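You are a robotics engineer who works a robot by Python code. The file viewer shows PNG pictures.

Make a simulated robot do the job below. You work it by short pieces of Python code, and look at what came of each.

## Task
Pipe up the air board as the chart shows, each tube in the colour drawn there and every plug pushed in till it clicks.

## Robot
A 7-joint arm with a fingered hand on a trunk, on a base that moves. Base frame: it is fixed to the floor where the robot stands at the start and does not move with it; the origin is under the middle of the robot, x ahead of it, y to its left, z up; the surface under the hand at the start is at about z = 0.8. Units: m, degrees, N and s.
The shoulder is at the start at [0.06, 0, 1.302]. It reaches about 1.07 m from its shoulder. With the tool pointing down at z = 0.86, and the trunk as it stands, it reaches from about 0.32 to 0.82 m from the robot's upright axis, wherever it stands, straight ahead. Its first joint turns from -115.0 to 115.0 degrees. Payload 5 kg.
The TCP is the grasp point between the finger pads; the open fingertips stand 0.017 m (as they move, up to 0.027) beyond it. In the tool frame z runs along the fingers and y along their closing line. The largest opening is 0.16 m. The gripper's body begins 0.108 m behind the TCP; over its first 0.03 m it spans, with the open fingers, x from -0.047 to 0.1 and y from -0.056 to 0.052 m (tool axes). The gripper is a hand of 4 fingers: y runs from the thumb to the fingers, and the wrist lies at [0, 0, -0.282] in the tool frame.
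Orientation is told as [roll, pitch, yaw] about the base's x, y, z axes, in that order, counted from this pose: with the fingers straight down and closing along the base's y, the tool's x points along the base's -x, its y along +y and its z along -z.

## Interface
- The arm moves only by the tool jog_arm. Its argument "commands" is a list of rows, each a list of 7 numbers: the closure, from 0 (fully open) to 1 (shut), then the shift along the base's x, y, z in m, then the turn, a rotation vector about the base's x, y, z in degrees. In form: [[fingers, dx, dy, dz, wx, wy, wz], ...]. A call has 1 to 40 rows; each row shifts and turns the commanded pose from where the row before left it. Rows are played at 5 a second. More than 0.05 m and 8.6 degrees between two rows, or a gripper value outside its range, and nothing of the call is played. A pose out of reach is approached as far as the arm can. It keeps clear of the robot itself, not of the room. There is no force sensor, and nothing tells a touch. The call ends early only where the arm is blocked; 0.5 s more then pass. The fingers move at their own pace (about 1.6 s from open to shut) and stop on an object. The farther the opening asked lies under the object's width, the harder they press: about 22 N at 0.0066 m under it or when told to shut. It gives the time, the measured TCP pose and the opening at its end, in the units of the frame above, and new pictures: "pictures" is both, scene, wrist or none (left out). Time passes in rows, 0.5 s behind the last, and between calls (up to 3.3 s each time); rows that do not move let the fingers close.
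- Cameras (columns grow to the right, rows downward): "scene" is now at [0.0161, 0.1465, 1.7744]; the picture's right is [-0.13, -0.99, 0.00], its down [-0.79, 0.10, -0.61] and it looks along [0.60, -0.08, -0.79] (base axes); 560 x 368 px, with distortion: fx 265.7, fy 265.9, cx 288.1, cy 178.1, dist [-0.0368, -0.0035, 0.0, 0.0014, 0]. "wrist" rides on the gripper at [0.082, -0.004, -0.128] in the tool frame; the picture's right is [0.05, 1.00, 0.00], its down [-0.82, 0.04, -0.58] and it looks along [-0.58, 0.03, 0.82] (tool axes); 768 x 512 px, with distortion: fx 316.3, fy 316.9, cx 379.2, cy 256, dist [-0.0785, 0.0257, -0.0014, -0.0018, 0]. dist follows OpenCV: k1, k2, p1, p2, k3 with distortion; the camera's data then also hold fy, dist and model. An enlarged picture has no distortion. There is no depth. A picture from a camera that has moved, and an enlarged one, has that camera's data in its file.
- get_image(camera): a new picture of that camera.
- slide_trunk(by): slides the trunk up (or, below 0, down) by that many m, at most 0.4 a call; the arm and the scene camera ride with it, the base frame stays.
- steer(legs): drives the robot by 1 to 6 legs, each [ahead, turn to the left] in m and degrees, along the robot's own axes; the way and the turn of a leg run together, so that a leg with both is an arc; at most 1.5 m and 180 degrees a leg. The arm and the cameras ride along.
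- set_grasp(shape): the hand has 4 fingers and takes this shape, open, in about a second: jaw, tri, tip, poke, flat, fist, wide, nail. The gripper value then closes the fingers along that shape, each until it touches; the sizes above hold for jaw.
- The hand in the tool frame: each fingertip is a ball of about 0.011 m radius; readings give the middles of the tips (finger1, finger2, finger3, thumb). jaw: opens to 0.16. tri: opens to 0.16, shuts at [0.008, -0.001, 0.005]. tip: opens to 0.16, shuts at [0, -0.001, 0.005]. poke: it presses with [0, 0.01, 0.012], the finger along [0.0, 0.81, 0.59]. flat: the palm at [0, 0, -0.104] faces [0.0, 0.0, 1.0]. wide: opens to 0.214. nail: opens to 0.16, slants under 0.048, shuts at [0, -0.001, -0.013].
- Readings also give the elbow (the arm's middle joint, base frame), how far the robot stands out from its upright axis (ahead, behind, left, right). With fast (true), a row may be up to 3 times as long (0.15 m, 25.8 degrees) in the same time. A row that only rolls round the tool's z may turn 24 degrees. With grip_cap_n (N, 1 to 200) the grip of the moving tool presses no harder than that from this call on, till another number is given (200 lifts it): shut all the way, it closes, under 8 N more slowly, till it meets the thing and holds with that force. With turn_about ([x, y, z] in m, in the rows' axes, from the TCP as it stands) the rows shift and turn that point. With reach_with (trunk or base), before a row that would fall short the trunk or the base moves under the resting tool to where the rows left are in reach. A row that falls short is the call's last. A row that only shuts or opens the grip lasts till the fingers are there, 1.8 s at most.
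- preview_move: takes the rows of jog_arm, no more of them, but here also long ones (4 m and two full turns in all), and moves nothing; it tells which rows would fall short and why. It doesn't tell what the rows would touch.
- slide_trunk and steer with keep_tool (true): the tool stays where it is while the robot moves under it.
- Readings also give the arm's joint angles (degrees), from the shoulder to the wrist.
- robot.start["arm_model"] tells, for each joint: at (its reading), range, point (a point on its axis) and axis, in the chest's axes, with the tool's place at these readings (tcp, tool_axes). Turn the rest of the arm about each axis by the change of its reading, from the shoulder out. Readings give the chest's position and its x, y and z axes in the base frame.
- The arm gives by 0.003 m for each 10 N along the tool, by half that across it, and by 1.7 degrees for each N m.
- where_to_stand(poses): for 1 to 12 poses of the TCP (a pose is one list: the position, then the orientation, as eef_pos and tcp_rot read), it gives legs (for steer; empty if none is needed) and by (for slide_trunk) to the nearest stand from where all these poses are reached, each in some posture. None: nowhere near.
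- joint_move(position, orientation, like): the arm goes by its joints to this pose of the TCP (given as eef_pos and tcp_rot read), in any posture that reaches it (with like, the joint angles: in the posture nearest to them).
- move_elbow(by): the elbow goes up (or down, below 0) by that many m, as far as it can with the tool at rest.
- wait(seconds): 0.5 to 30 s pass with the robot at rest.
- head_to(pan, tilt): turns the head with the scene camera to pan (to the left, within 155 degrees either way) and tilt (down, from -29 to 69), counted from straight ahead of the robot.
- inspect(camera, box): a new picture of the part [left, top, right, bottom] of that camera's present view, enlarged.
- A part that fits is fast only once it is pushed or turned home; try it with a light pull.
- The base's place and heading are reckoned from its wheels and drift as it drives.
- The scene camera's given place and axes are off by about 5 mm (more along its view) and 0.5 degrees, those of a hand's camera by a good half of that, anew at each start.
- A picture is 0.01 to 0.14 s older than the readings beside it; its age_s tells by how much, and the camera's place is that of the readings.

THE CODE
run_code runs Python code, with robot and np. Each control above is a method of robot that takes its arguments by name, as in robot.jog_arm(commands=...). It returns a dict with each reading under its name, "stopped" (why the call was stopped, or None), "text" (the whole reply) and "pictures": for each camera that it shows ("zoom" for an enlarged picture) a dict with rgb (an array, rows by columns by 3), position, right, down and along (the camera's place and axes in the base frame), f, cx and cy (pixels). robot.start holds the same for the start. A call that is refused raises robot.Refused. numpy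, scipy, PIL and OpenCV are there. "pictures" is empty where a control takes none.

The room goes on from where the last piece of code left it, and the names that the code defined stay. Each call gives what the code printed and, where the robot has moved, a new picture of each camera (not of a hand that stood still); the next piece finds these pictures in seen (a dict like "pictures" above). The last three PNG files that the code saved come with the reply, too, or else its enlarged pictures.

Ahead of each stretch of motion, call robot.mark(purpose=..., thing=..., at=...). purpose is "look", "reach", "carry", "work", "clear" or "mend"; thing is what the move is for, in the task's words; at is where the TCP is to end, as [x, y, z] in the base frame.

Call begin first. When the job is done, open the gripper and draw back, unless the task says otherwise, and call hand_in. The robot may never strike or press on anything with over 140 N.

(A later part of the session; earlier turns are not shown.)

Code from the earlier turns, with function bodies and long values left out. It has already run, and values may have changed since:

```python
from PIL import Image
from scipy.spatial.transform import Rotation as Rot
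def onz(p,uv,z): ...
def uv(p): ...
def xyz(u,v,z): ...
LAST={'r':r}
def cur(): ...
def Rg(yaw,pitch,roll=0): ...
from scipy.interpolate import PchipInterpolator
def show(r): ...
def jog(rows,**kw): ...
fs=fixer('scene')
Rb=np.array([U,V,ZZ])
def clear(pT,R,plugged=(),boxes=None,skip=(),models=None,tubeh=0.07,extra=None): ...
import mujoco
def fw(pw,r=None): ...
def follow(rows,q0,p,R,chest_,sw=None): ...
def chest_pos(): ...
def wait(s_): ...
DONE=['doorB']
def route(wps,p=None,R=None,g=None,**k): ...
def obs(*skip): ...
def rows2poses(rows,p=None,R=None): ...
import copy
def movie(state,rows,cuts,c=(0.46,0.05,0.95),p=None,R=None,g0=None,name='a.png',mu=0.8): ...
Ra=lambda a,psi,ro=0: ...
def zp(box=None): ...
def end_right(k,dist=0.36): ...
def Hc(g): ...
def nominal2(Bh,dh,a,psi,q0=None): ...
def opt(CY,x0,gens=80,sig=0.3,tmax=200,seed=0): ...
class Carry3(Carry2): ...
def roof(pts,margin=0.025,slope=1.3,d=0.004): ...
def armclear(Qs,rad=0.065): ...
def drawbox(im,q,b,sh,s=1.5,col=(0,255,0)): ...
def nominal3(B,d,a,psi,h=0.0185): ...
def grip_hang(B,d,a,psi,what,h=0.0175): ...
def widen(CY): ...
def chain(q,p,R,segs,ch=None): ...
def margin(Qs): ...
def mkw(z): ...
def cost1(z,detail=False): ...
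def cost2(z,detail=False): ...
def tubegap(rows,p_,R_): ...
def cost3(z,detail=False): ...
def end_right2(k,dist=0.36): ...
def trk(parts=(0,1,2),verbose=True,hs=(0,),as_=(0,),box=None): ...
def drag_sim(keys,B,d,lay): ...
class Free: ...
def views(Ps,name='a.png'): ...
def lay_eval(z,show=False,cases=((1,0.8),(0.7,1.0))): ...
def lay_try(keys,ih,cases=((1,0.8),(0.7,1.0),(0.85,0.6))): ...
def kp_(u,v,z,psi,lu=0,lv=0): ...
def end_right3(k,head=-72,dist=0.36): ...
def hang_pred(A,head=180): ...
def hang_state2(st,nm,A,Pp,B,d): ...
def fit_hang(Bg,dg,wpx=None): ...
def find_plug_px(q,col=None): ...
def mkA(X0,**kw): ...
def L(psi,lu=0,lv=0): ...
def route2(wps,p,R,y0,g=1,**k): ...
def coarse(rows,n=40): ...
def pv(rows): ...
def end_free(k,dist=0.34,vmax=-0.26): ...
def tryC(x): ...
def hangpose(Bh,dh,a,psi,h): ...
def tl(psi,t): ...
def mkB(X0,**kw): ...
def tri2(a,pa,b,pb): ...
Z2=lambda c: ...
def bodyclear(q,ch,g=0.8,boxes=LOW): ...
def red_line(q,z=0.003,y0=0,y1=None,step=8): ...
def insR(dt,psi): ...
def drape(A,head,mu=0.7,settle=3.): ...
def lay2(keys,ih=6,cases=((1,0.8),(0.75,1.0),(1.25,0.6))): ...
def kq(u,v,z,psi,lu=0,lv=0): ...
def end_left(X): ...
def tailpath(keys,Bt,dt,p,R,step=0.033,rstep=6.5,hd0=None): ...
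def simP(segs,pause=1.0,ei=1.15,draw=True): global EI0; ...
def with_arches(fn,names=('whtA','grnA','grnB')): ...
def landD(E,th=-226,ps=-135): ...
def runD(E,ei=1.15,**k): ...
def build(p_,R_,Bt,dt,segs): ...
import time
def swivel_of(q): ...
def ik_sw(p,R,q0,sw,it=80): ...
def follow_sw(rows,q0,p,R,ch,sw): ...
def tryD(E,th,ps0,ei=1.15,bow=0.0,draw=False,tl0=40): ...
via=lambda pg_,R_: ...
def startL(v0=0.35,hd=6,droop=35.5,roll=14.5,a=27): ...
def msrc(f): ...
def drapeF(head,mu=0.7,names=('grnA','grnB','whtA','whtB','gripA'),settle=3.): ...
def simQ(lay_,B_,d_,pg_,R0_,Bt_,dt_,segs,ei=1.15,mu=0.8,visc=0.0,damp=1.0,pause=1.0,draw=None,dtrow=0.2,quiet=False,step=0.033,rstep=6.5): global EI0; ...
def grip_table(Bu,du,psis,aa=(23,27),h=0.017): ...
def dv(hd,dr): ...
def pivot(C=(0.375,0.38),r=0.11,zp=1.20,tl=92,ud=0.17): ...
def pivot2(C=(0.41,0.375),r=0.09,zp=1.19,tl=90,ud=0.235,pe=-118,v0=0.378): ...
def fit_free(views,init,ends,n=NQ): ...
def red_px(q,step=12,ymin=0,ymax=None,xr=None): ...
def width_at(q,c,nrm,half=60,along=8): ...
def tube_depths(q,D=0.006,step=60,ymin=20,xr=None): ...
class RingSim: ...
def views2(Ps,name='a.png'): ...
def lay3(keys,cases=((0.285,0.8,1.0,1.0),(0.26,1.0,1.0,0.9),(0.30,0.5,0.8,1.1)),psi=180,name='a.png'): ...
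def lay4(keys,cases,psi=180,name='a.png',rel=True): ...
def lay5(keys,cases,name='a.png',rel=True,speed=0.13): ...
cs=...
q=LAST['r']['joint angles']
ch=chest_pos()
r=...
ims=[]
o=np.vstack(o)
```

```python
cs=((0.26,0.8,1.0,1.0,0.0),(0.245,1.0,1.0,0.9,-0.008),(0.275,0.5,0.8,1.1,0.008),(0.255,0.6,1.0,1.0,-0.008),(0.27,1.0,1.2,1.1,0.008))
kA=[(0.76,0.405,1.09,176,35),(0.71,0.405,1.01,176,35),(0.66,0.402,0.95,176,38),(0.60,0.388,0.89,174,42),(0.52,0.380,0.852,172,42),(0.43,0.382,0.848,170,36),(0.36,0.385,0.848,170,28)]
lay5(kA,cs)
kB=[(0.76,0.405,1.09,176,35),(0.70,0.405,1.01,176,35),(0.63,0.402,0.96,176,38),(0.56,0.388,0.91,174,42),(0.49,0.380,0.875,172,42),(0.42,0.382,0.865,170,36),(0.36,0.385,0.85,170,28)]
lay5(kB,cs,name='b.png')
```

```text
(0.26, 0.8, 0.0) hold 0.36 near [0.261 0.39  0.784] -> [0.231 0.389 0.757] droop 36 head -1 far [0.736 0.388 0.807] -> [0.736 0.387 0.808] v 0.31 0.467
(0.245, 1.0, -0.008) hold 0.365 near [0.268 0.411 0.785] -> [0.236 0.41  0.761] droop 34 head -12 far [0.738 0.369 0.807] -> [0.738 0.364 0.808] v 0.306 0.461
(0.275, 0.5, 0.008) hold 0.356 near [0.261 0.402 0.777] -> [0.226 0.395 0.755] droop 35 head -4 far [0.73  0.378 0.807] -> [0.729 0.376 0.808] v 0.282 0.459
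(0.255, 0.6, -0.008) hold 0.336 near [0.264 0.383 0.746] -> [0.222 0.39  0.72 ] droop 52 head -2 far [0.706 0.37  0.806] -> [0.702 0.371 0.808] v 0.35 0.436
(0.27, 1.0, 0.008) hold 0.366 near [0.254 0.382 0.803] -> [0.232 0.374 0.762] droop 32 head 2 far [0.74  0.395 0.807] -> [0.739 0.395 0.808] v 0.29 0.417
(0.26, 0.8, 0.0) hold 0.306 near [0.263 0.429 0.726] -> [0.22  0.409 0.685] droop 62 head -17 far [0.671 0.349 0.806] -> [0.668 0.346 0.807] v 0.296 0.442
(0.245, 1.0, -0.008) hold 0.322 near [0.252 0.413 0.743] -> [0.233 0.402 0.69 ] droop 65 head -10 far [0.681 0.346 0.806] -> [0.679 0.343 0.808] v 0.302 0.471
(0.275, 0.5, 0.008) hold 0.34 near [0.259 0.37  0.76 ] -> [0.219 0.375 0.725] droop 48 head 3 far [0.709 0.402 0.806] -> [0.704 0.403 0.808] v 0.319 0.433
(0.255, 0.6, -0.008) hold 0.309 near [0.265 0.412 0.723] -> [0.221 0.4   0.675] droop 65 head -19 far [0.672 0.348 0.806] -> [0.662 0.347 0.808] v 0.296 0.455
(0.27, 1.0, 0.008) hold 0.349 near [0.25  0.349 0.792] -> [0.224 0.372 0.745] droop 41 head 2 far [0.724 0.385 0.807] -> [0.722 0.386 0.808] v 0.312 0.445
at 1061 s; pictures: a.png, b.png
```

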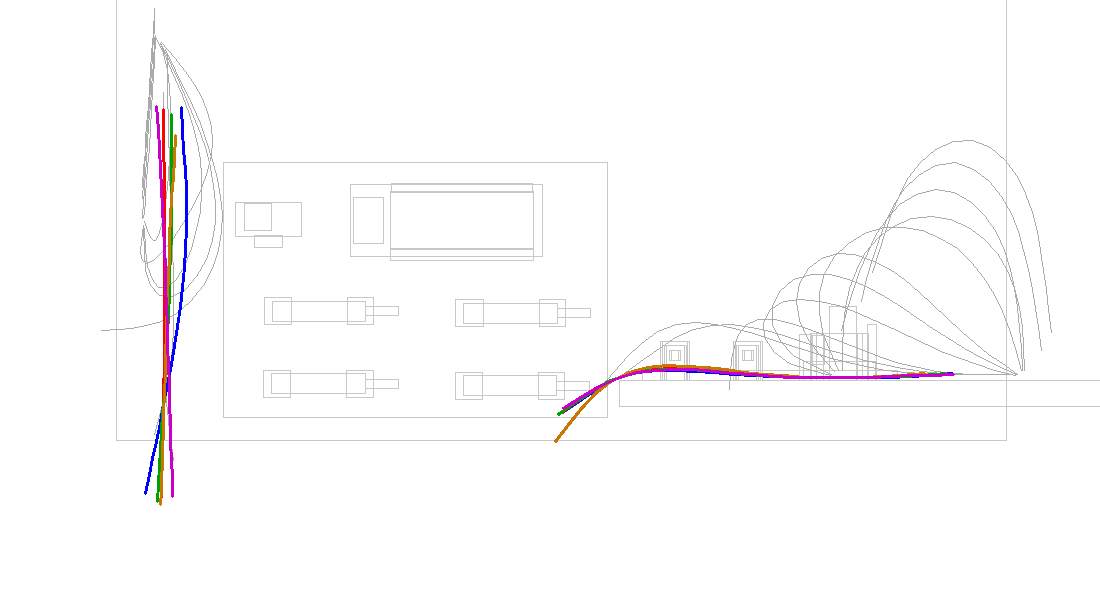

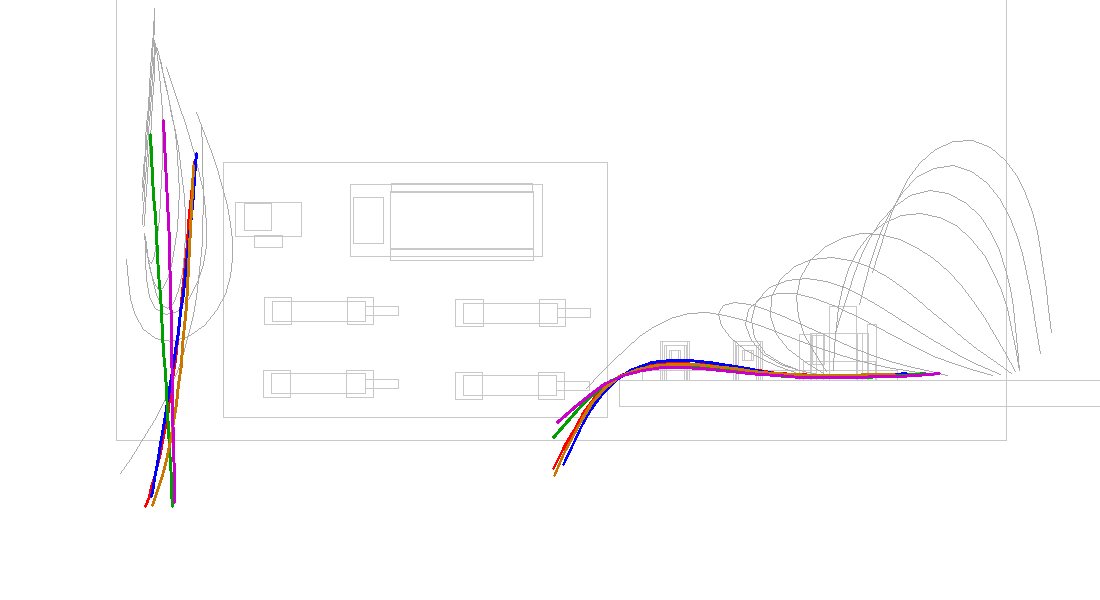

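```python
def wp(k,roll): return (xyz(*k[:3]),Rg(k[3]+18,k[4],roll),1)
HN=copy.deepcopy(Hc(1.0));print({f:HN[f][[0,4,8,11]].round(3).tolist() for f in('f1','thumb')})
for f in('f1','f3'): HN[f][:,1]-=np.clip(np.linspace(0.018,0,len(HN[f])),0,None);HN[f][:,2]+=np.linspace(0.01,0,len(HN[f]))
p,R=cur()
w1=[(xyz(0.21,-0.365,1.33),Rg(-80,0),1),(xyz(0.37,-0.19,1.43),Rg(-110,8),1),(xyz(0.48,0.12,1.43),Rg(-145,20),1),(xyz(0.64,0.36,1.30),Rg(-164,32),1),wp((0.755,0.405,1.12,176,36),0)]
rows1=route(w1,step=0.038,rstep=6);print(len(rows1))
pu_,Ru_=rows2poses(rows1,p,R)[-1]
rolls=[0,2,5,10,12,12,12]
rows2=route([wp(k,r_) for k,r_ in zip(kA[1:],rolls[1:])],p=Rb.T@pu_,R=Rb.T@Ru_,step=0.025,rstep=5);print(len(rows2))
for M_ in (HN,Hc(1.0),Hc(0.8)):
    o=[clear(a_,Rb.T@b_,DONE,models=[M_]) for a_,b_ in rows2poses(rows2,Rb.T@pu_,Rb.T@Ru_)];print(' '.join('%d'%round(c[0]*1e3) for c in o),min(o)[1:])
T_=obs();print('tubes',[int(1e3*(np.linalg.norm((a_+np.vstack(list(Hc(1.).values()))[:,:3]@b_.T)[:,None]-T_[None],axis=2).min(1)-np.vstack(list(Hc(1.).values()))[:,3]).min()) for a_,b_ in rows2poses(rows2,Rb.T@pu_,Rb.T@Ru_)])
print('plug over arches',[int(1e3*min(np.linalg.norm(T_-(a_+np.r_[s_*b_[:2,0]/np.linalg.norm(b_[:2,0]),-dz]),axis=1).min() for s_,dz in((0.11,0.25),(-0.13,0.17)))) for a_,b_ in rows2poses(rows1,p,R)][::2])
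pv(rows1);pv(rows1+rows2)
Q=follow(rows1+rows2,LAST['r']['joint angles'],p,R,chest_pos());print(Q[::8].round(0).tolist());armclear(Q[-25:])
```

```text
{'f1': [[0.03, 0.124, -0.014, 0.01], [0.03, 0.108, -0.036, 0.01], [0.03, 0.078, -0.066, 0.012], [0.03, 0.035, -0.105, 0.014]], 'thumb': [[0.0, -0.01, 0.004, 0.012], [0.0, -0.025, -0.02, 0.012], [0.0, -0.051, -0.054, 0.013], [0.0, -0.035, -0.105, 0.015]]}
36
23
216 192 169 146 123 100 77 56 36 19 4 0 16 6 17 12 13 21 15 16 19 21 23 ('f3', 'knob')
219 195 172 149 126 103 81 60 42 26 12 10 27 20 10 0 11 8 7 7 12 9 15 ('f3', 'plug stopA')
219 195 172 149 126 103 81 60 42 26 12 10 27 20 10 0 11 8 7 7 12 9 15 ('f3', 'plug stopA')
tubes [263, 248, 233, 217, 201, 185, 168, 150, 132, 113, 93, 74, 55, 42, 32, 31, 18, 15, 31, 34, 18, 16, 22]
plug over arches [267, 259, 252, 226, 195, 161, 135, 127, 119, 131, 166, 207, 241, 245, 240, 233, 230, 233]
36 every row is in reach
59 every row is in reach
[[27.0, 4.0, -23.0, 122.0, -16.0, 64.0, -85.0, 1.0], [15.0, 1.0, -13.0, 93.0, -29.0, 106.0, -56.0, 1.0], [-1.0, -6.0, 7.0, 98.0, -18.0, 93.0, 19.0, 1.0], [-19.0, 10.0, 30.0, 88.0, -38.0, 70.0, 101.0, 1.0], [-42.0, 48.0, 21.0, 63.0, -65.0, 60.0, 138.0, 1.0], [-46.0, 62.0, 15.0, 63.0, -71.0, 48.0, 154.0, 1.0], [-89.0, 74.0, -36.0, 83.0, -31.0, 23.0, 172.0, 1.0], [-104.0, 68.0, -33.0, 99.0, -17.0, 26.0, 170.0, 1.0]]
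 arm 359 346 342 333 325 318 305 290 274 258 244 232 221 208 199 193 189 191 192 196 203 210 219 229 234 | elbow [0.04 0.37 1.42] wrist [0.24 0.46 1.09]
at 1064 s; pictures: scene, wrist
```

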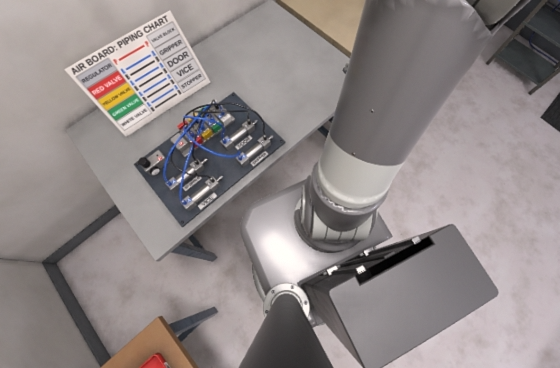

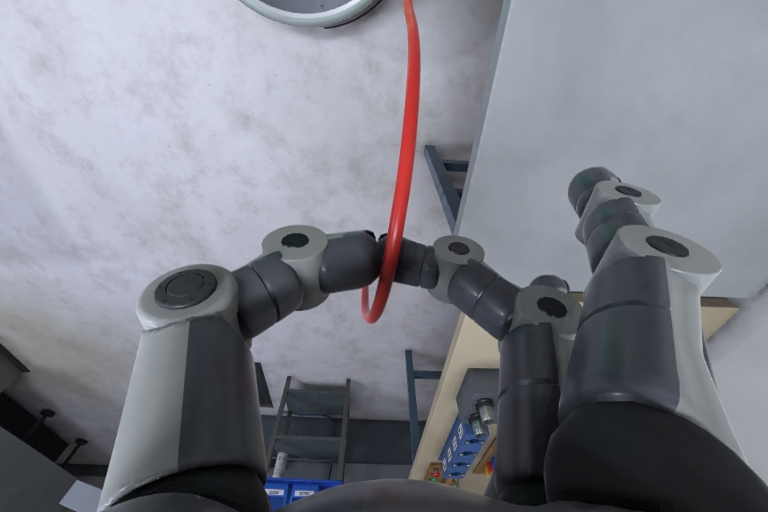

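```python
kA2=[(0.755,0.405,1.12,184,36),(0.71,0.405,1.01,184,36),(0.66,0.403,0.955,184,38),(0.60,0.392,0.897,184,40),(0.52,0.386,0.856,184,40),(0.43,0.387,0.850,182,36),(0.36,0.388,0.850,180,28)]
rolls=[0,6,14,22,24,24,24]
w1[-1]=wp(kA2[0],0);w1[-2]=(xyz(0.64,0.36,1.30),Rg(-156,32),1);w1[-3]=(xyz(0.48,0.12,1.43),Rg(-138,20),1)
p,R=cur();rows1=route(w1,step=0.038,rstep=6);pu_,Ru_=rows2poses(rows1,p,R)[-1]
rows2=route([wp(k,r_) for k,r_ in zip(kA2[1:],rolls[1:])],p=Rb.T@pu_,R=Rb.T@Ru_,step=0.025,rstep=5);print(len(rows1),len(rows2))
for M_ in (HN,Hc(1.0)):
    o=[clear(a_,Rb.T@b_,DONE,models=[M_]) for a_,b_ in rows2poses(rows2,Rb.T@pu_,Rb.T@Ru_)];print(' '.join('%d'%round(c[0]*1e3) for c in o),min(o)[1:])
print('tubes',[int(1e3*(np.linalg.norm((a_+np.vstack(list(Hc(1.).values()))[:,:3]@b_.T)[:,None]-T_[None],axis=2).min(1)-np.vstack(list(Hc(1.).values()))[:,3]).min()) for a_,b_ in rows2poses(rows2,Rb.T@pu_,Rb.T@Ru_)])
pv(rows1+rows2)
Q=follow(rows1+rows2,LAST['r']['joint angles'],p,R,chest_pos());print(Q[30::4].round(0).tolist());armclear(Q[-25:])
```

```text
36 23
223 201 179 158 136 115 96 77 59 43 30 17 11 25 26 28 20 28 32 25 23 31 31 ('f3', 'knob')
227 205 184 162 141 121 102 85 68 55 43 31 25 33 32 16 10 25 29 14 15 28 26 ('f3', 'plug stopA')
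tubes [274, 259, 244, 229, 214, 198, 182, 164, 147, 130, 112, 93, 74, 55, 39, 23, 18, 32, 37, 21, 23, 39, 37]
59 every row is in reach
[[-39.0, 36.0, 22.0, 73.0, -55.0, 57.0, 126.0, 1.0], [-42.0, 54.0, 17.0, 60.0, -60.0, 49.0, 133.0, 1.0], [-45.0, 59.0, 14.0, 63.0, -63.0, 44.0, 141.0, 1.0], [-54.0, 61.0, 4.0, 70.0, -71.0, 41.0, 156.0, 1.0], [-66.0, 66.0, -5.0, 77.0, -80.0, 44.0, 171.0, 1.0], [-91.0, 74.0, -31.0, 86.0, -48.0, 29.0, 172.0, 1.0], [-100.0, 72.0, -31.0, 94.0, -40.0, 31.0, 172.0, 1.0], [-99.0, 66.0, -23.0, 96.0, -36.0, 39.0, 167.0, 1.0]]
 arm 357 344 339 330 323 314 299 285 273 262 252 242 232 221 211 203 193 188 187 189 194 201 210 221 226 | elbow [0.06 0.37 1.41] wrist [0.23 0.49 1.08]
at 1066 s; pictures: scene, wrist
```

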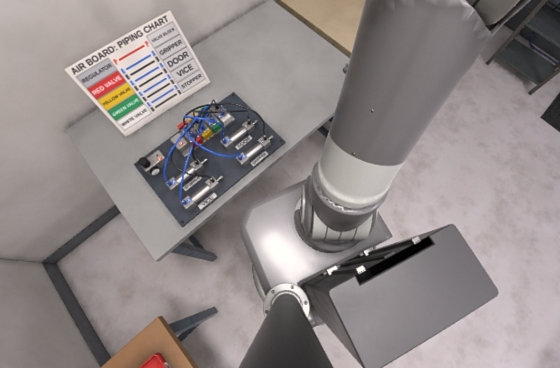

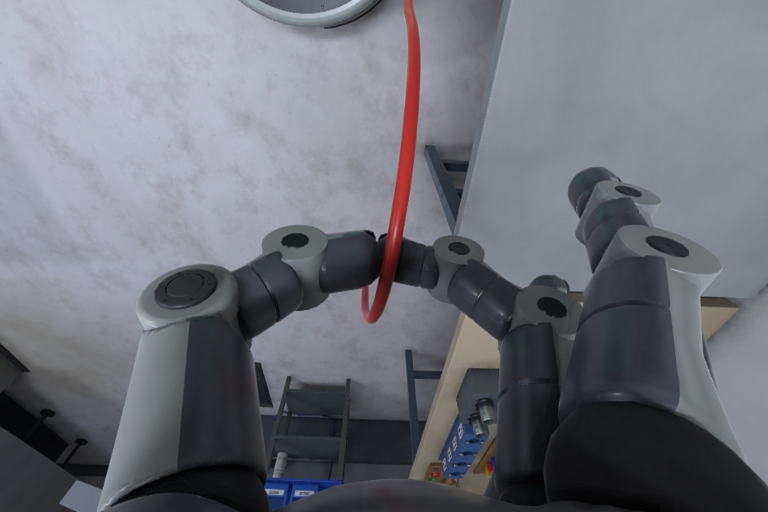

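```python
robot.mark(purpose='mend',thing='red tube onto the left strip of the table',at=list(map(float,w1[-1][0])))
r=robot.head_to(pan=25,tilt=52);LAST['r']=r
r=jog(rows1+[[1,0,0,0,0,0,0]]*3)
```

```text
t 1076.0 stop None uvz [0.7551 0.4053 1.1207] rot [-0.2, 35.9, -158.2] open 0.0 q [-43.4, 56.7, 14.9, 57.6, -57.1, 47.6, 132.1] chest [-0.0753, 0.0018, 1.2857]
at 1076 s; pictures: scene, wrist
```

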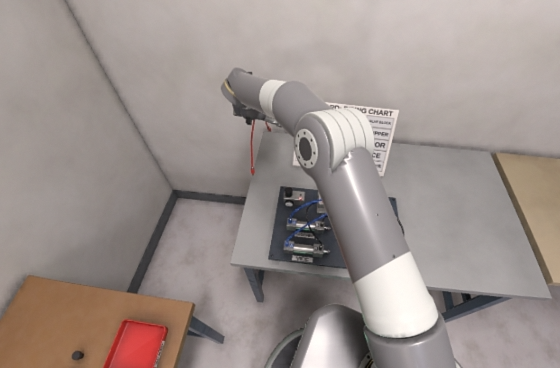

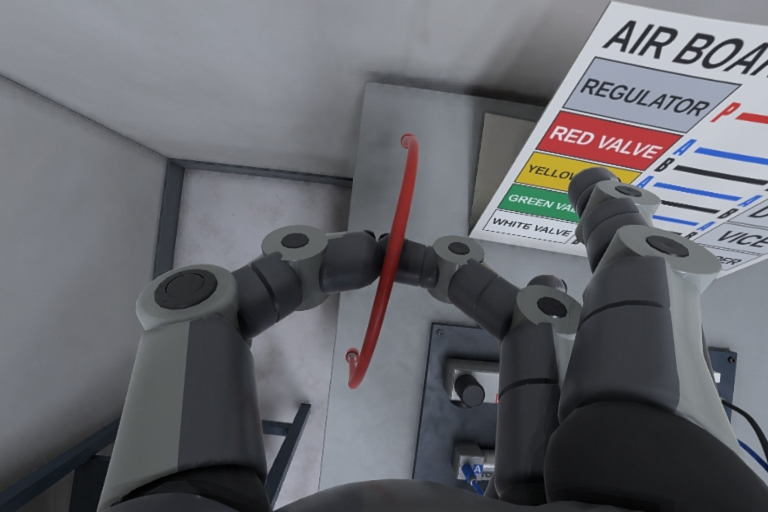

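```python
zs=fw(robot.inspect(camera='scene',box=[205,105,325,185])['pictures']['zoom']);zw=fw(robot.inspect(camera='wrist',box=[160,110,610,410])['pictures']['zoom'])
Image.fromarray(zs['rgb']).save('a.png');Image.fromarray(zw['rgb']).save('b.png')
w=fw(seen['wrist']);s_=fw(seen['scene']);print(tri2(w,(352,357),s_,(252,172)),tri2(w,(408,141),s_,(268,128)))
print([uv(onz(w,px,0.8)).round(3) for px in((366,85),(349,230),(334,370),(319,480),(432,323),(484,113),(470,238))])
```

```text
(array([0.747, 0.407, 1.269]), 0.0) (array([0.747, 0.407, 1.269]), 0.0)
[array([1.006, 0.443, 0.8  ]), array([0.784, 0.444, 0.8  ]), array([0.575, 0.444, 0.8  ]), array([0.401, 0.45 , 0.8  ]), array([0.66 , 0.306, 0.8  ]), array([0.986, 0.259, 0.8  ]), array([0.792, 0.262, 0.8  ])]
at 1078 s; pictures: a.png, b.png
```

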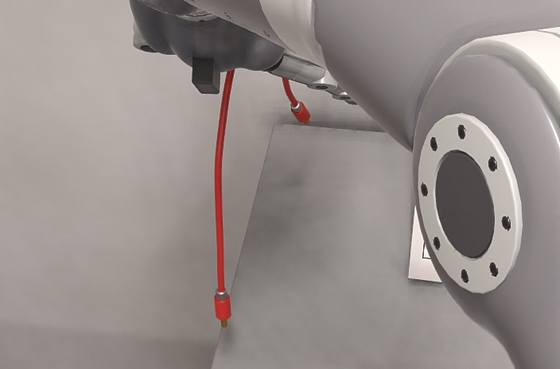

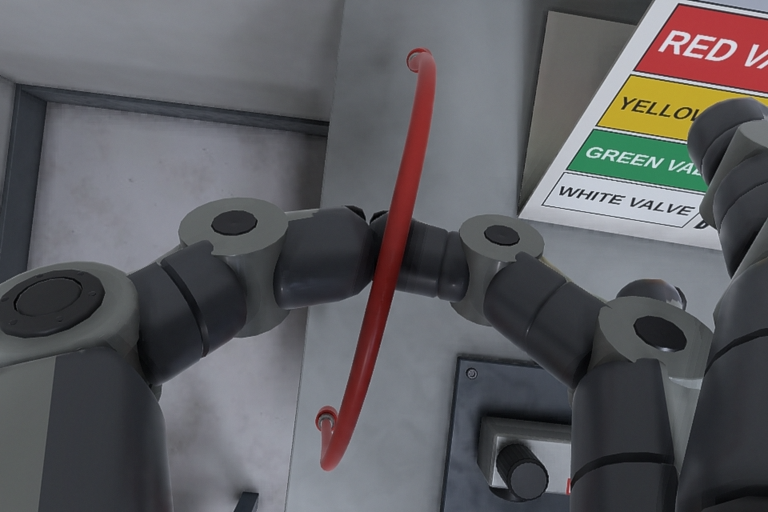

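```python
zs=fs(robot.inspect(camera='scene',box=[205,105,325,185])['pictures']['zoom']);zw=fw(robot.inspect(camera='wrist',box=[160,110,610,410])['pictures']['zoom'])
Image.fromarray(zs['rgb']).save('a.png');Image.fromarray(zw['rgb']).save('b.png')
def blob(q,c,r=22):
    im=q['rgb'].astype(float);sat=im[...,0]-0.5*(im[...,1]+im[...,2]);yy,xx=np.mgrid[:sat.shape[0],:sat.shape[1]];m=(sat>35)&(np.hypot(xx-c[0],yy-c[1])<r);return xx[m].mean(),yy[m].mean()
a1,b1,a2,b2=blob(zw,(327,418),14),blob(zs,(223,307),14),blob(zw,(418,60),14),blob(zs,(300,112),14);print(a1,b1,a2,b2)
print(tri2(zw,a1,zs,b1),tri2(zw,a2,zs,b2))
```

```text
(np.float64(328.5933734939759), np.float64(419.8072289156627)) (np.float64(222.24289405684755), np.float64(307.99483204134367)) (np.float64(420.09565217391304), np.float64(60.81086956521739)) (np.float64(300.6603053435114), np.float64(112.1412213740458))
(array([0.636, 0.415, 0.936]), 0.001) (array([0.866, 0.381, 0.958]), 0.002)
at 1081 s; pictures: a.png, b.png
```

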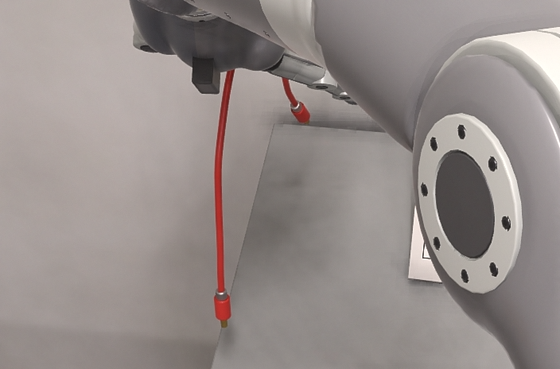

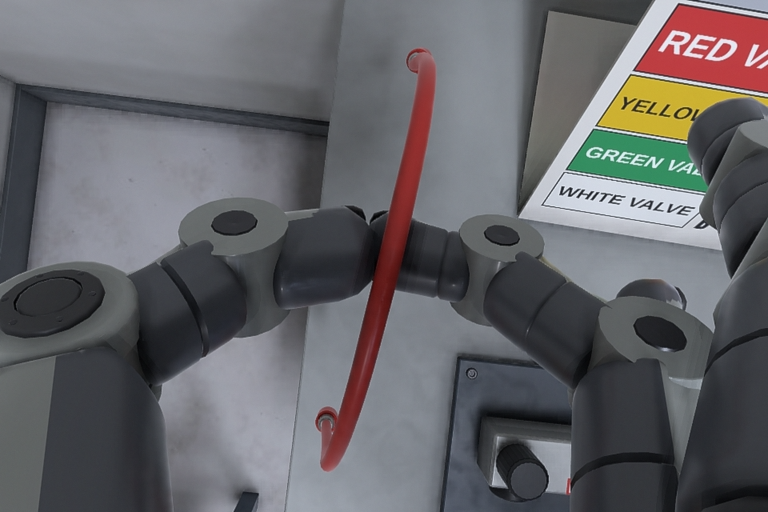

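```python
S=RingSim(np.array([0.755,0.405,1.12]),180,0.22,ei=1.0);P=S.pts();print(P[0]*0.63+P[1]*0.37,P[-1]*0.63+P[-2]*0.37)
cs=((0.22,0.8,1.0,1.0,0.0),(0.21,1.0,1.0,0.9,-0.008),(0.23,0.5,0.8,1.1,0.008),(0.215,0.6,1.0,1.0,-0.008),(0.225,1.0,1.2,1.1,0.008))
kC=[(0.775,0.405,1.06,180,36),(0.765,0.405,1.0,180,36),(0.71,0.403,0.955,180,38),(0.645,0.392,0.905,180,40),(0.57,0.386,0.865,180,40),(0.46,0.387,0.850,180,36),(0.36,0.388,0.850,180,28)]
lay5(kC,cs)
kD=[(0.755,0.405,1.06,180,36),(0.74,0.405,1.0,180,36),(0.68,0.403,0.95,180,38),(0.61,0.392,0.897,180,40),(0.53,0.386,0.856,180,40),(0.44,0.387,0.845,180,36),(0.36,0.388,0.845,180,28)]
lay5(kD,cs,name='b.png')
```

```text
[0.8725 0.405  0.955 ] [0.6432 0.405  0.9291]
(0.22, 0.8, 0.0) hold 0.36 near [0.265 0.404 0.78 ] -> [0.23  0.397 0.754] droop 37 head -7 far [0.731 0.375 0.807] -> [0.731 0.37  0.808] v 0.315 0.448
(0.21, 1.0, -0.008) hold 0.314 near [0.264 0.344 0.732] -> [0.227 0.389 0.69 ] droop 64 head -5 far [0.679 0.336 0.806] -> [0.677 0.338 0.808] v 0.306 0.487
(0.23, 0.5, 0.008) hold 0.373 near [0.259 0.37  0.812] -> [0.235 0.371 0.775] droop 24 head 4 far [0.749 0.399 0.807] -> [0.747 0.401 0.808] v 0.298 0.418
(0.215, 0.6, -0.008) hold 0.372 near [0.21  0.473 0.593] -> [ 0.709  0.597 -5.287] droop -8 head 114 far [0.391 0.316 0.808] -> [ 0.591  0.902 -5.629] v 0.316 0.517
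(0.225, 1.0, 0.008) hold 0.363 near [0.267 0.405 0.781] -> [0.231 0.399 0.758] droop 35 head -8 far [0.733 0.383 0.807] -> [0.734 0.375 0.808] v 0.319 0.454
(0.22, 0.8, 0.0) hold 0.355 near [0.261 0.375 0.774] -> [0.228 0.375 0.749] droop 39 head 2 far [0.729 0.384 0.807] -> [0.728 0.385 0.808] v 0.319 0.441
(0.21, 1.0, -0.008) hold 0.31 near [0.25  0.363 0.724] -> [0.227 0.394 0.685] droop 65 head 0 far [0.674 0.343 0.806] -> [0.672 0.342 0.808] v 0.314 0.481
(0.23, 0.5, 0.008) hold 0.37 near [0.258 0.37  0.8  ] -> [0.233 0.369 0.769] droop 28 head 4 far [0.743 0.4   0.807] -> [0.743 0.402 0.808] v 0.3 0.418
(0.215, 0.6, -0.008) hold 0.335 near [0.26  0.374 0.745] -> [0.223 0.407 0.718] droop 53 head -10 far [0.702 0.349 0.807] -> [0.698 0.348 0.808] v 0.314 0.468
(0.225, 1.0, 0.008) hold 0.356 near [0.255 0.37  0.785] -> [0.229 0.366 0.755] droop 36 head 5 far [0.732 0.393 0.807] -> [0.731 0.395 0.808] v 0.32 0.439
at 1081 s; pictures: a.png, b.png
```

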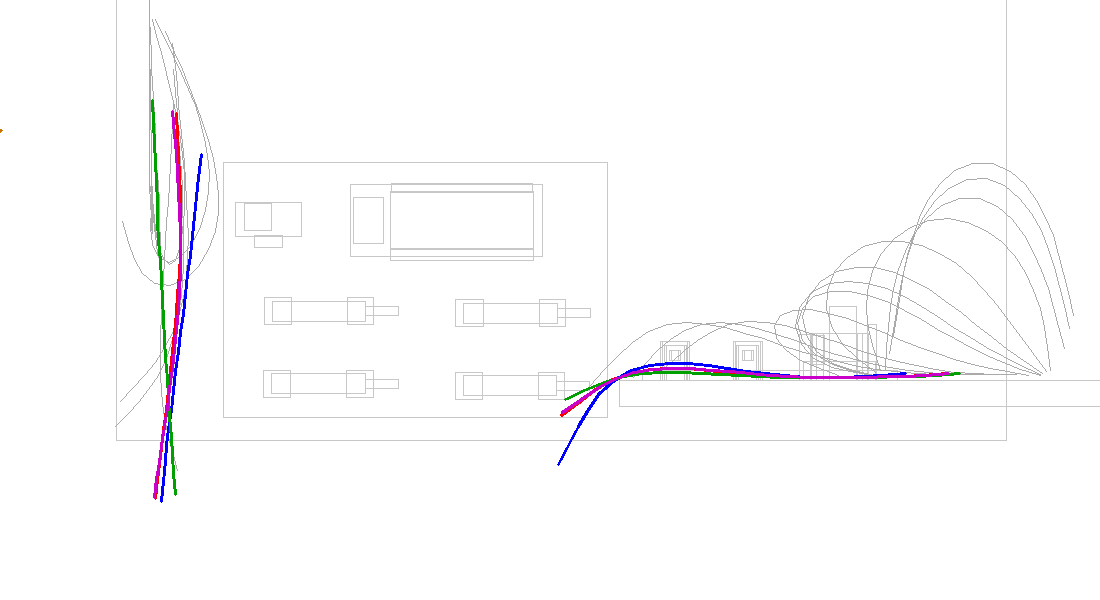

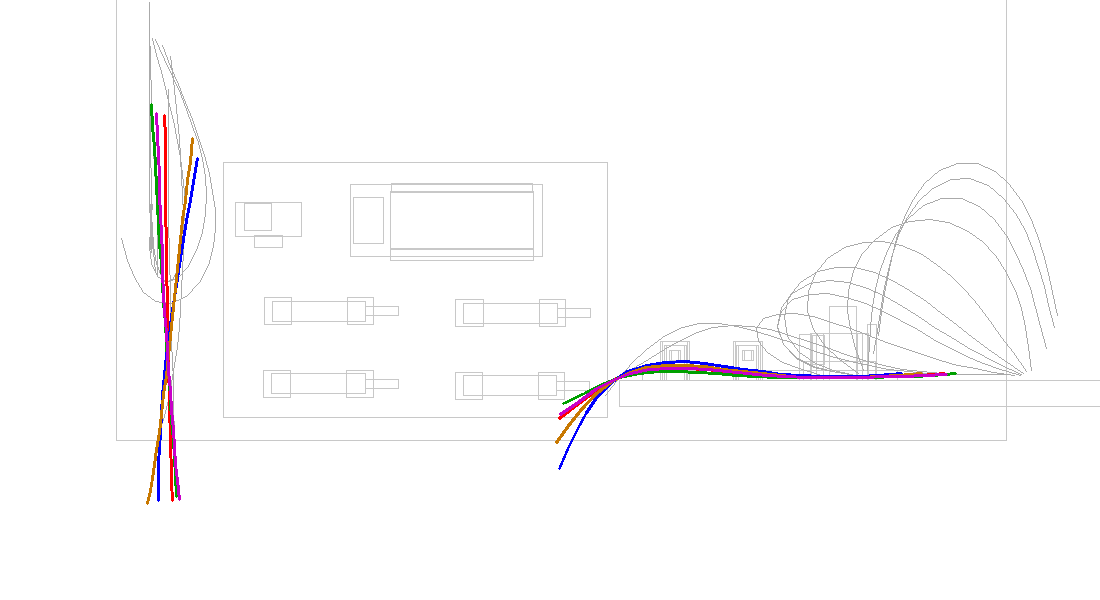

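```python
def rpath(s,keys,speed=0.125):
    K=np.array([tuple(s.k)+(0,)*(6-len(s.k))]+list(keys),float);D=np.diff(K,axis=0);t_=np.r_[0,np.cumsum(np.maximum(np.linalg.norm(D[:,:3],axis=1)/speed,np.linalg.norm(D[:,3:],axis=1)/30))];f=PchipInterpolator(t_,K);sn=[]
    for j,t in enumerate(np.arange(0.01,t_[-1],0.01)):
        k=f(t);s.d.mocap_pos[0]=k[:3];s.d.mocap_quat[0]=np.roll(Rot.from_matrix(Rb@Rg(k[3]+18,k[4],k[5])).as_quat(),1);mujoco.mj_step(s.m,s.d,5)
        if j%30==0: sn.append(s.pts())
    s.k=K[-1];return sn
def lay6(keys,cases,name='a.png',show_=0):
    Ps=[];cols=((255,0,0),(0,0,255),(0,160,0),(200,120,0),(200,0,200),(0,180,180),(90,0,0),(0,0,90))
    for i,(s0,mu,mur,ei,yw) in enumerate(cases):
        S=RingSim(np.array([0.75,0.399,1.12]),180+yw,s0,mu=mu,mur=mur,ei=ei);S.k=np.r_[S.k[:3],180+yw,0,0];sn=rpath(S,[(0.75,0.399,1.115,180+yw,20,0)]+[k[:3]+(k[3]+yw,)+k[4:] for k in keys]);S.rest(0.4);h=S.hold();P1=S.pts();S.release();S.rest(1.5)
        P=S.pts();dn=P[-1]-P[-2];A_=np.vstack(sn);print((s0,mu,yw),'hold',h,'near',P[-1].round(3),'droop %.0f head %.0f'%(np.degrees(np.arcsin(-dn[2]/0.03)),np.degrees(np.arctan2(-dn[1],-dn[0]))),'far',P[0].round(3),'v',A_[:,1].min().round(3),A_[:,1].max().round(3));Ps+=[(s_,(170,170,170)) for s_ in sn]*(i==show_)+[(P,cols[i%8])]
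    views2(Ps,name)
cs=((0.22,0.8,1.0,1.0,0),(0.215,1.0,1.0,0.9,-4),(0.225,0.5,0.8,1.1,4),(0.215,0.6,1.0,1.0,-4),(0.225,1.0,1.2,1.1,4),(0.22,0.7,0.7,1.0,-8),(0.22,0.9,1.3,1.0,-8))
kE=[(0.755,0.403,1.04,182,36,4),(0.745,0.403,0.985,184,38,10),(0.715,0.398,0.93,184,40,18),(0.675,0.392,0.893,184,42,25),(0.60,0.387,0.885,184,42,28),(0.52,0.385,0.858,184,40,26),(0.44,0.386,0.848,184,36,24),(0.365,0.387,0.848,182,28,24)]
t0=time.time();lay6(kE,cs);print(time.time()-t0)
```

```text
(0.22, 0.8, 0) hold 0.321 near [0.217 0.399 0.697] droop 58 head -5 far [0.68  0.358 0.808] v 0.334 0.471
(0.215, 1.0, -4) hold 0.28 near [0.232 0.393 0.65 ] droop 75 head -4 far [0.644 0.351 0.807] v 0.329 0.489
(0.225, 0.5, 4) hold 0.367 near [0.237 0.417 0.777] droop 24 head 3 far [0.75  0.44  0.808] v 0.32 0.52
(0.215, 0.6, -4) hold 0.305 near [0.219 0.425 0.69 ] droop 61 head -14 far [0.671 0.354 0.808] v 0.328 0.463
(0.225, 1.0, 4) hold 0.395 near [ 0.285  0.795 -4.833] droop 70 head -110 far [ 0.229  0.419 -4.587] v 0.317 0.536
(0.22, 0.7, -8) hold 0.328 near [0.223 0.428 0.723] droop 51 head -5 far [0.702 0.375 0.808] v 0.334 0.471
(0.22, 0.9, -8) hold 0.253 near [0.255 0.4   0.608] droop 88 head 20 far [0.604 0.327 0.807] v 0.317 0.463
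38.35137128829956
at 1081 s; pictures: a.png
```

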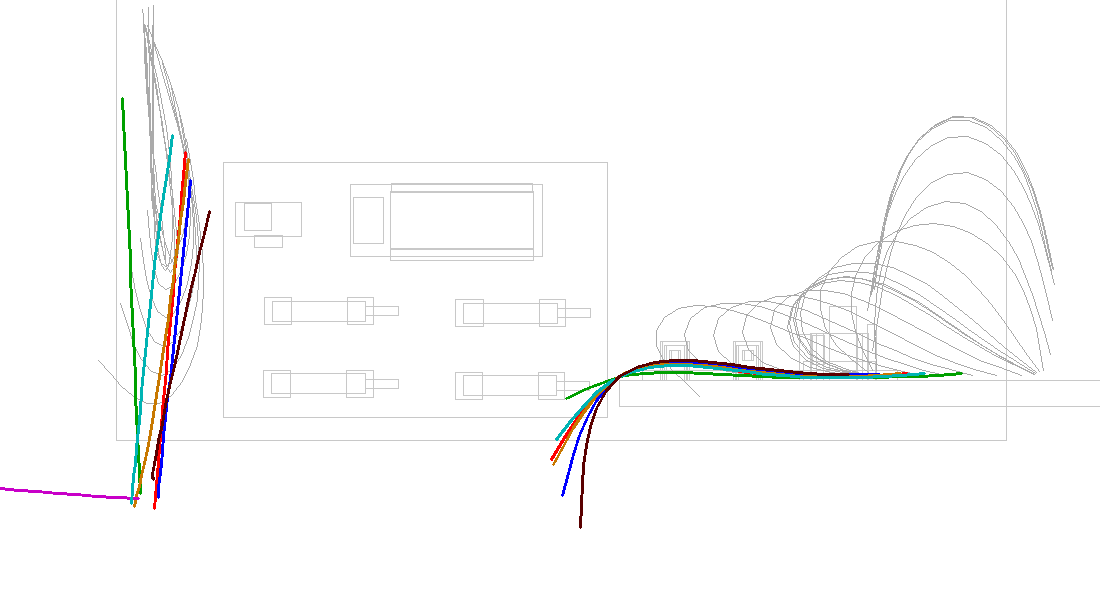

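```python
def lay7(keys,cases,name='a.png',show_=0,c0=(0.40,0.385,1.12)):
    Ps=[];cols=((255,0,0),(0,0,255),(0,160,0),(200,120,0),(200,0,200),(0,180,180),(90,0,0),(0,0,90))
    for i,(s0,mu,mur,ei,yw) in enumerate(cases):
        S=RingSim(np.array(c0),180+yw,s0,mu=mu,mur=mur,ei=ei);S.k=np.r_[S.k[:3],180+yw,0,0];sn=rpath(S,[k[:3]+(k[3]+yw,)+k[4:] for k in keys]);S.rest(0.4);h=S.hold();P1=S.pts();S.release();S.rest(1.5)
        P=S.pts();dn=P[-1]-P[-2];A_=np.vstack(sn);print((s0,mu,yw),'hold',h,'near',P[-1].round(3),'droop %.0f head %.0f'%(np.degrees(np.arcsin(-dn[2]/0.03)),np.degrees(np.arctan2(-dn[1],-dn[0]))),'far',P1[0].round(3),P[0].round(3),'v',A_[:,1].min().round(3),A_[:,1].max().round(3));Ps+=[(s_,(170,170,170)) for s_ in sn]*(i==show_)+[(P,cols[i%8])]
    views2(Ps,name)
cs=((0.22,0.8,1.0,1.0,0),(0.215,1.0,1.0,0.9,-5),(0.225,0.5,0.8,1.1,5),(0.215,0.6,1.0,1.0,-5),(0.225,1.0,1.2,1.1,5),(0.22,0.7,1.3,1.0,-8))
kF=[(0.375,0.385,1.04,180,10,0),(0.365,0.385,0.975,180,12,0),(0.385,0.385,0.95,180,15,0),(0.45,0.385,0.955,180,18,2),(0.54,0.385,0.955,180,24,5),(0.62,0.385,0.925,180,28,10),(0.68,0.385,0.87,184,30,10),(0.70,0.385,0.84,186,30,10)]
t0=time.time();lay7(kF,cs);print(time.time()-t0)
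```

```text
(0.22, 0.8, 0) hold 0.061 near [0.279 0.386 0.801] droop 3 head 0 far [0.786 0.388 0.821] [0.798 0.388 0.808] v 0.382 0.396
(0.215, 1.0, -5) hold 0.058 near [0.279 0.404 0.801] droop 3 head -1 far [0.78  0.383 0.814] [0.797 0.385 0.808] v 0.372 0.404
(0.225, 0.5, 5) hold 0.143 near [0.357 0.377 0.808] droop -3 head 1 far [0.864 0.399 0.807] [0.876 0.398 0.808] v 0.374 0.399
(0.215, 0.6, -5) hold 0.07 near [ 0.501  0.39  -4.271] droop 59 head 130 far [0.623 0.363 0.807] [ 0.514  0.769 -4.1  ] v 0.365 0.446
(0.225, 1.0, 5) hold 0.062 near [0.279 0.365 0.801] droop 3 head 2 far [0.788 0.396 0.828] [0.798 0.395 0.808] v 0.366 0.404
(0.22, 0.7, -8) hold 0.191 near [ 0.884  0.437 -3.496] droop 23 head 80 far [0.516 0.365 0.808] [ 0.874  0.802 -3.699] v 0.345 0.451
29.55779480934143
at 1081 s; pictures: a.png
```

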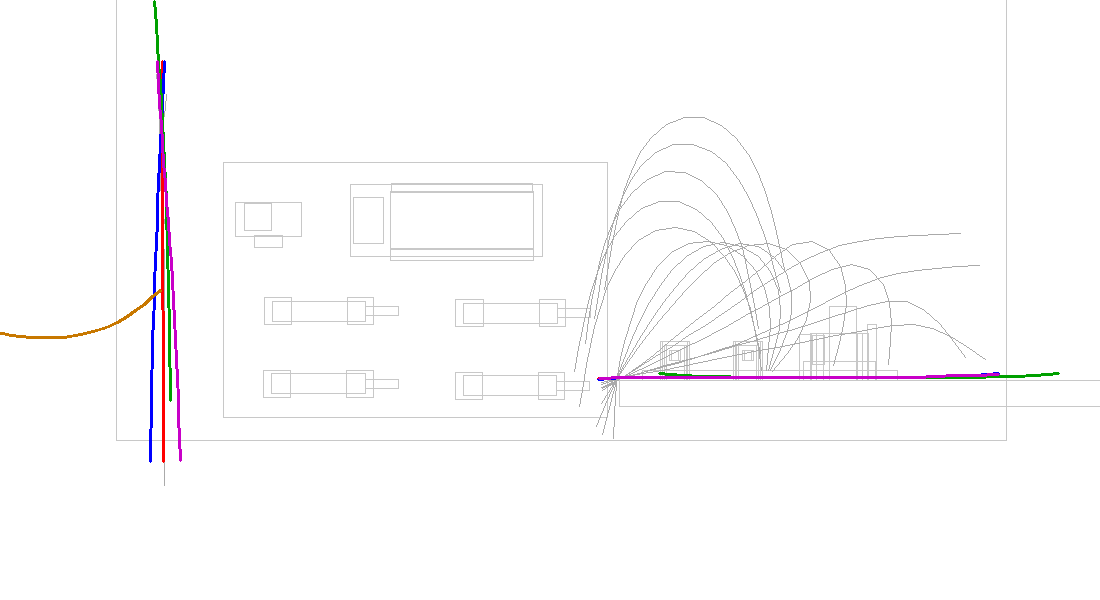

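```python
kG=[(0.375,0.385,1.04,180,10,0),(0.362,0.385,0.975,180,12,0),(0.385,0.385,0.96,180,15,0),(0.45,0.385,0.975,180,18,0),(0.53,0.385,0.985,180,22,2),(0.585,0.385,0.975,182,25,6),(0.575,0.387,0.93,184,28,14),(0.54,0.39,0.885,184,30,20),(0.525,0.392,0.85,184,30,22)]
t0=time.time();lay7(kG,cs);print(time.time()-t0)
```

```text
(0.22, 0.8, 0) hold 0.369 near [ 0.455  0.437 -4.595] droop 78 head 157 far [0.565 0.378 0.809] [ 0.488  0.731 -4.408] v 0.38 0.479
(0.215, 1.0, -5) hold 0.362 near [ 0.575  0.503 -4.18 ] droop 24 head 178 far [0.56  0.368 0.809] [ 0.228  0.709 -4.302] v 0.37 0.464
(0.225, 0.5, 5) hold 0.183 near [0.226 0.395 0.752] droop 37 head 4 far [0.728 0.404 0.806] [0.727 0.411 0.808] v 0.374 0.465
(0.215, 0.6, -5) hold 0.364 near [ 0.68   0.54  -4.559] droop -9 head 177 far [0.588 0.368 0.809] [ 0.215  0.577 -4.769] v 0.369 0.49
(0.225, 1.0, 5) hold 0.389 near [0.429 0.36  0.806] droop 18 head -38 far [0.522 0.398 0.809] [0.523 0.398 0.808] v 0.368 0.41
(0.22, 0.7, -8) hold 0.38 near [ 0.459  0.57  -4.019] droop 70 head 138 far [0.55  0.357 0.809] [ 0.432  0.923 -3.768] v 0.357 0.465
28.305327892303467
at 1081 s; pictures: a.png
```

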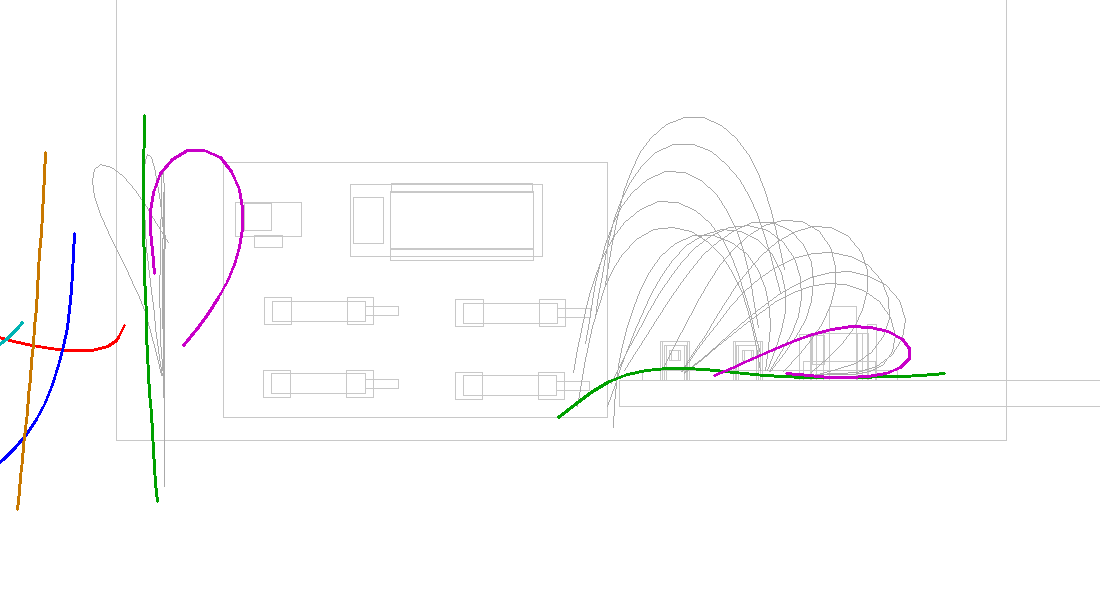

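```python
cs=((0.22,0.8,1.0,1.0,0),(0.215,1.0,1.0,0.9,-5),(0.225,0.5,0.8,1.1,5),(0.215,0.6,1.0,1.0,-5),(0.225,1.0,1.2,1.1,5),(0.22,0.7,1.3,1.0,-8))
kH=[(0.755,0.39,1.04,182,30,0),(0.75,0.388,0.975,184,34,0),(0.725,0.388,0.925,184,36,2),(0.67,0.388,0.915,184,36,5),(0.60,0.388,0.945,184,32,6),(0.50,0.388,0.945,184,28,8),(0.42,0.388,0.92,182,25,12),(0.40,0.39,0.855,182,25,20)]
t0=time.time();lay7(kH,cs,c0=(0.75,0.395,1.12));print(time.time()-t0)
```

```text
(0.22, 0.8, 0) hold 0.279 near [0.53  0.433 0.808] droop -3 head 176 far [0.619 0.318 0.808] [0.617 0.322 0.812] v 0.31 0.441
(0.215, 1.0, -5) hold 0.242 near [0.569 0.418 0.808] droop -3 head 160 far [0.58  0.311 0.815] [0.578 0.303 0.82 ] v 0.308 0.44
(0.225, 0.5, 5) hold 0.342 near [ 0.251  0.818 -2.994] droop 76 head 120 far [0.67  0.411 0.806] [ 0.159  0.766 -2.503] v 0.344 0.456
(0.215, 0.6, -5) hold 0.234 near [0.564 0.433 0.808] droop -5 head 159 far [0.579 0.311 0.815] [0.576 0.3   0.82 ] v 0.309 0.455
(0.225, 1.0, 5) hold 0.316 near [0.464 0.319 0.806] droop 6 head 134 far [0.657 0.411 0.806] [0.656 0.433 0.816] v 0.337 0.435
(0.22, 0.7, -8) hold 0.202 near [ 0.983  0.665 -2.626] droop 20 head 175 far [0.586 0.314 0.812] [ 0.624  0.806 -2.817] v 0.307 0.461
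36.51368188858032
at 1081 s; pictures: a.png
```

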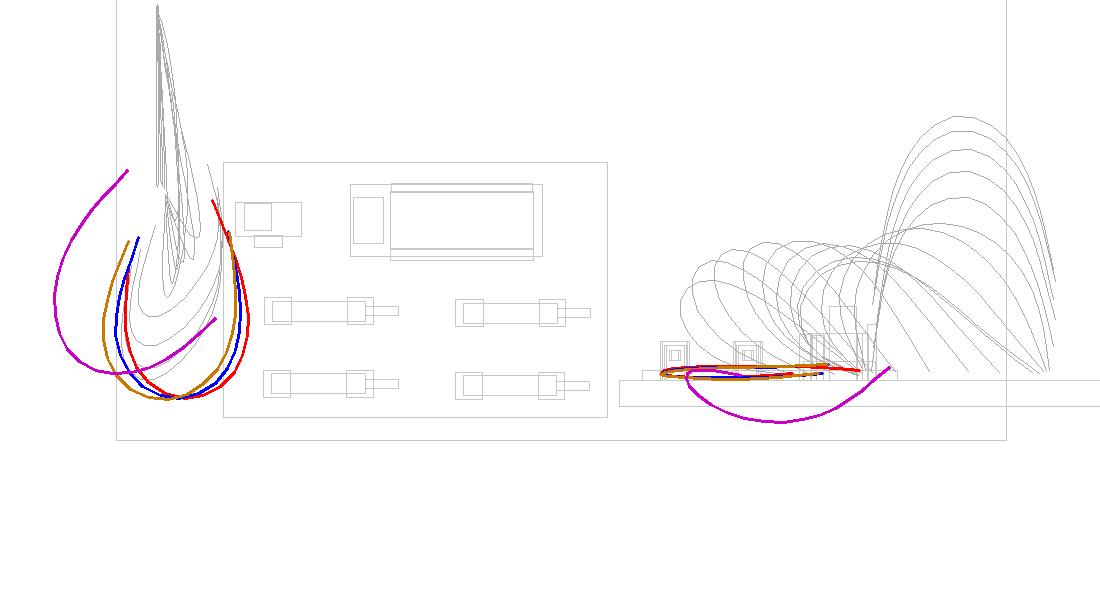

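```python
def lay8(keys,cases,name='a.png',show_=0,c0=(0.75,0.395,1.12),cut=None):
    Ps=[];cols=((255,0,0),(0,0,255),(0,160,0),(200,120,0),(200,0,200),(0,180,180),(90,0,0),(0,0,90))
    for i,(s0,mu,mur,ei,yw) in enumerate(cases):
        S=RingSim(np.array(c0),180+yw,s0,mu=mu,mur=mur,ei=ei);S.k=np.r_[S.k[:3],180+yw,0,0];K=[k[:3]+(k[3]+yw,)+k[4:] for k in keys];sn=rpath(S,K[:cut]);S.rest(0.6);P1=S.pts();t='mid hold %.3f near %s far %s'%(S.hold(),P1[-1].round(3),P1[0].round(3))
        if cut and cut<len(K): sn+=rpath(S,K[cut:]);S.rest(0.4);S.release();S.rest(1.5)
        P=S.pts();dn=P[-1]-P[-2];A_=np.vstack(sn);print((mu,mur,yw),t,'| near',P[-1].round(3),'head %.0f'%(np.degrees(np.arctan2(-dn[1],-dn[0]))),'far',P[0].round(3),'v',A_[:,1].min().round(2),A_[:,1].max().round(2));Ps+=[(s_,(170,170,170)) for s_ in sn]*(i==show_)+[(P,cols[i%8])]
    views2(Ps,name)
kI=[(0.755,0.39,1.04,182,32,0),(0.752,0.388,0.975,184,40,0),(0.735,0.388,0.915,184,48,0),(0.70,0.388,0.885,184,50,2),(0.655,0.388,0.915,184,45,4),(0.62,0.388,0.965,184,36,2),(0.56,0.388,0.98,184,30,2),(0.44,0.388,0.965,182,25,4),(0.40,0.388,0.93,182,25,10),(0.41,0.39,0.88,182,25,18),(0.43,0.39,0.85,182,25,20)]
t0=time.time();lay8(kI,cs,cut=7);print(time.time()-t0)
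```

```text
(0.8, 1.0, 0) mid hold 0.258 near [0.618 0.39  0.809] far [0.668 0.282 0.817] | near [0.234 0.437 0.636] head -19 far [0.617 0.315 0.807] v 0.28 0.46
(1.0, 1.0, -5) mid hold 0.248 near [0.626 0.405 0.809] far [0.668 0.303 0.818] | near [0.246 0.451 0.604] head -42 far [0.584 0.315 0.807] v 0.29 0.46
(0.5, 0.8, 5) mid hold 0.321 near [0.469 0.364 0.864] far [0.814 0.396 0.81 ] | near [0.222 0.395 0.733] head -0 far [0.712 0.393 0.808] v 0.33 0.41
(0.6, 1.0, -5) mid hold 0.251 near [0.619 0.404 0.809] far [0.632 0.244 0.824] | near [0.237 0.431 0.603] head -16 far [0.592 0.339 0.807] v 0.24 0.46
(1.0, 1.2, 5) mid hold 0.276 near [0.492 0.353 0.816] far [0.757 0.378 0.812] | near [0.215 0.397 0.665] head -0 far [0.651 0.377 0.807] v 0.33 0.41
(0.7, 1.3, -8) mid hold 0.249 near [0.62  0.408 0.81 ] far [0.653 0.271 0.824] | near [0.24  0.43  0.608] head -15 far [0.599 0.339 0.807] v 0.27 0.47
39.93467116355896
at 1081 s; pictures: a.png
```

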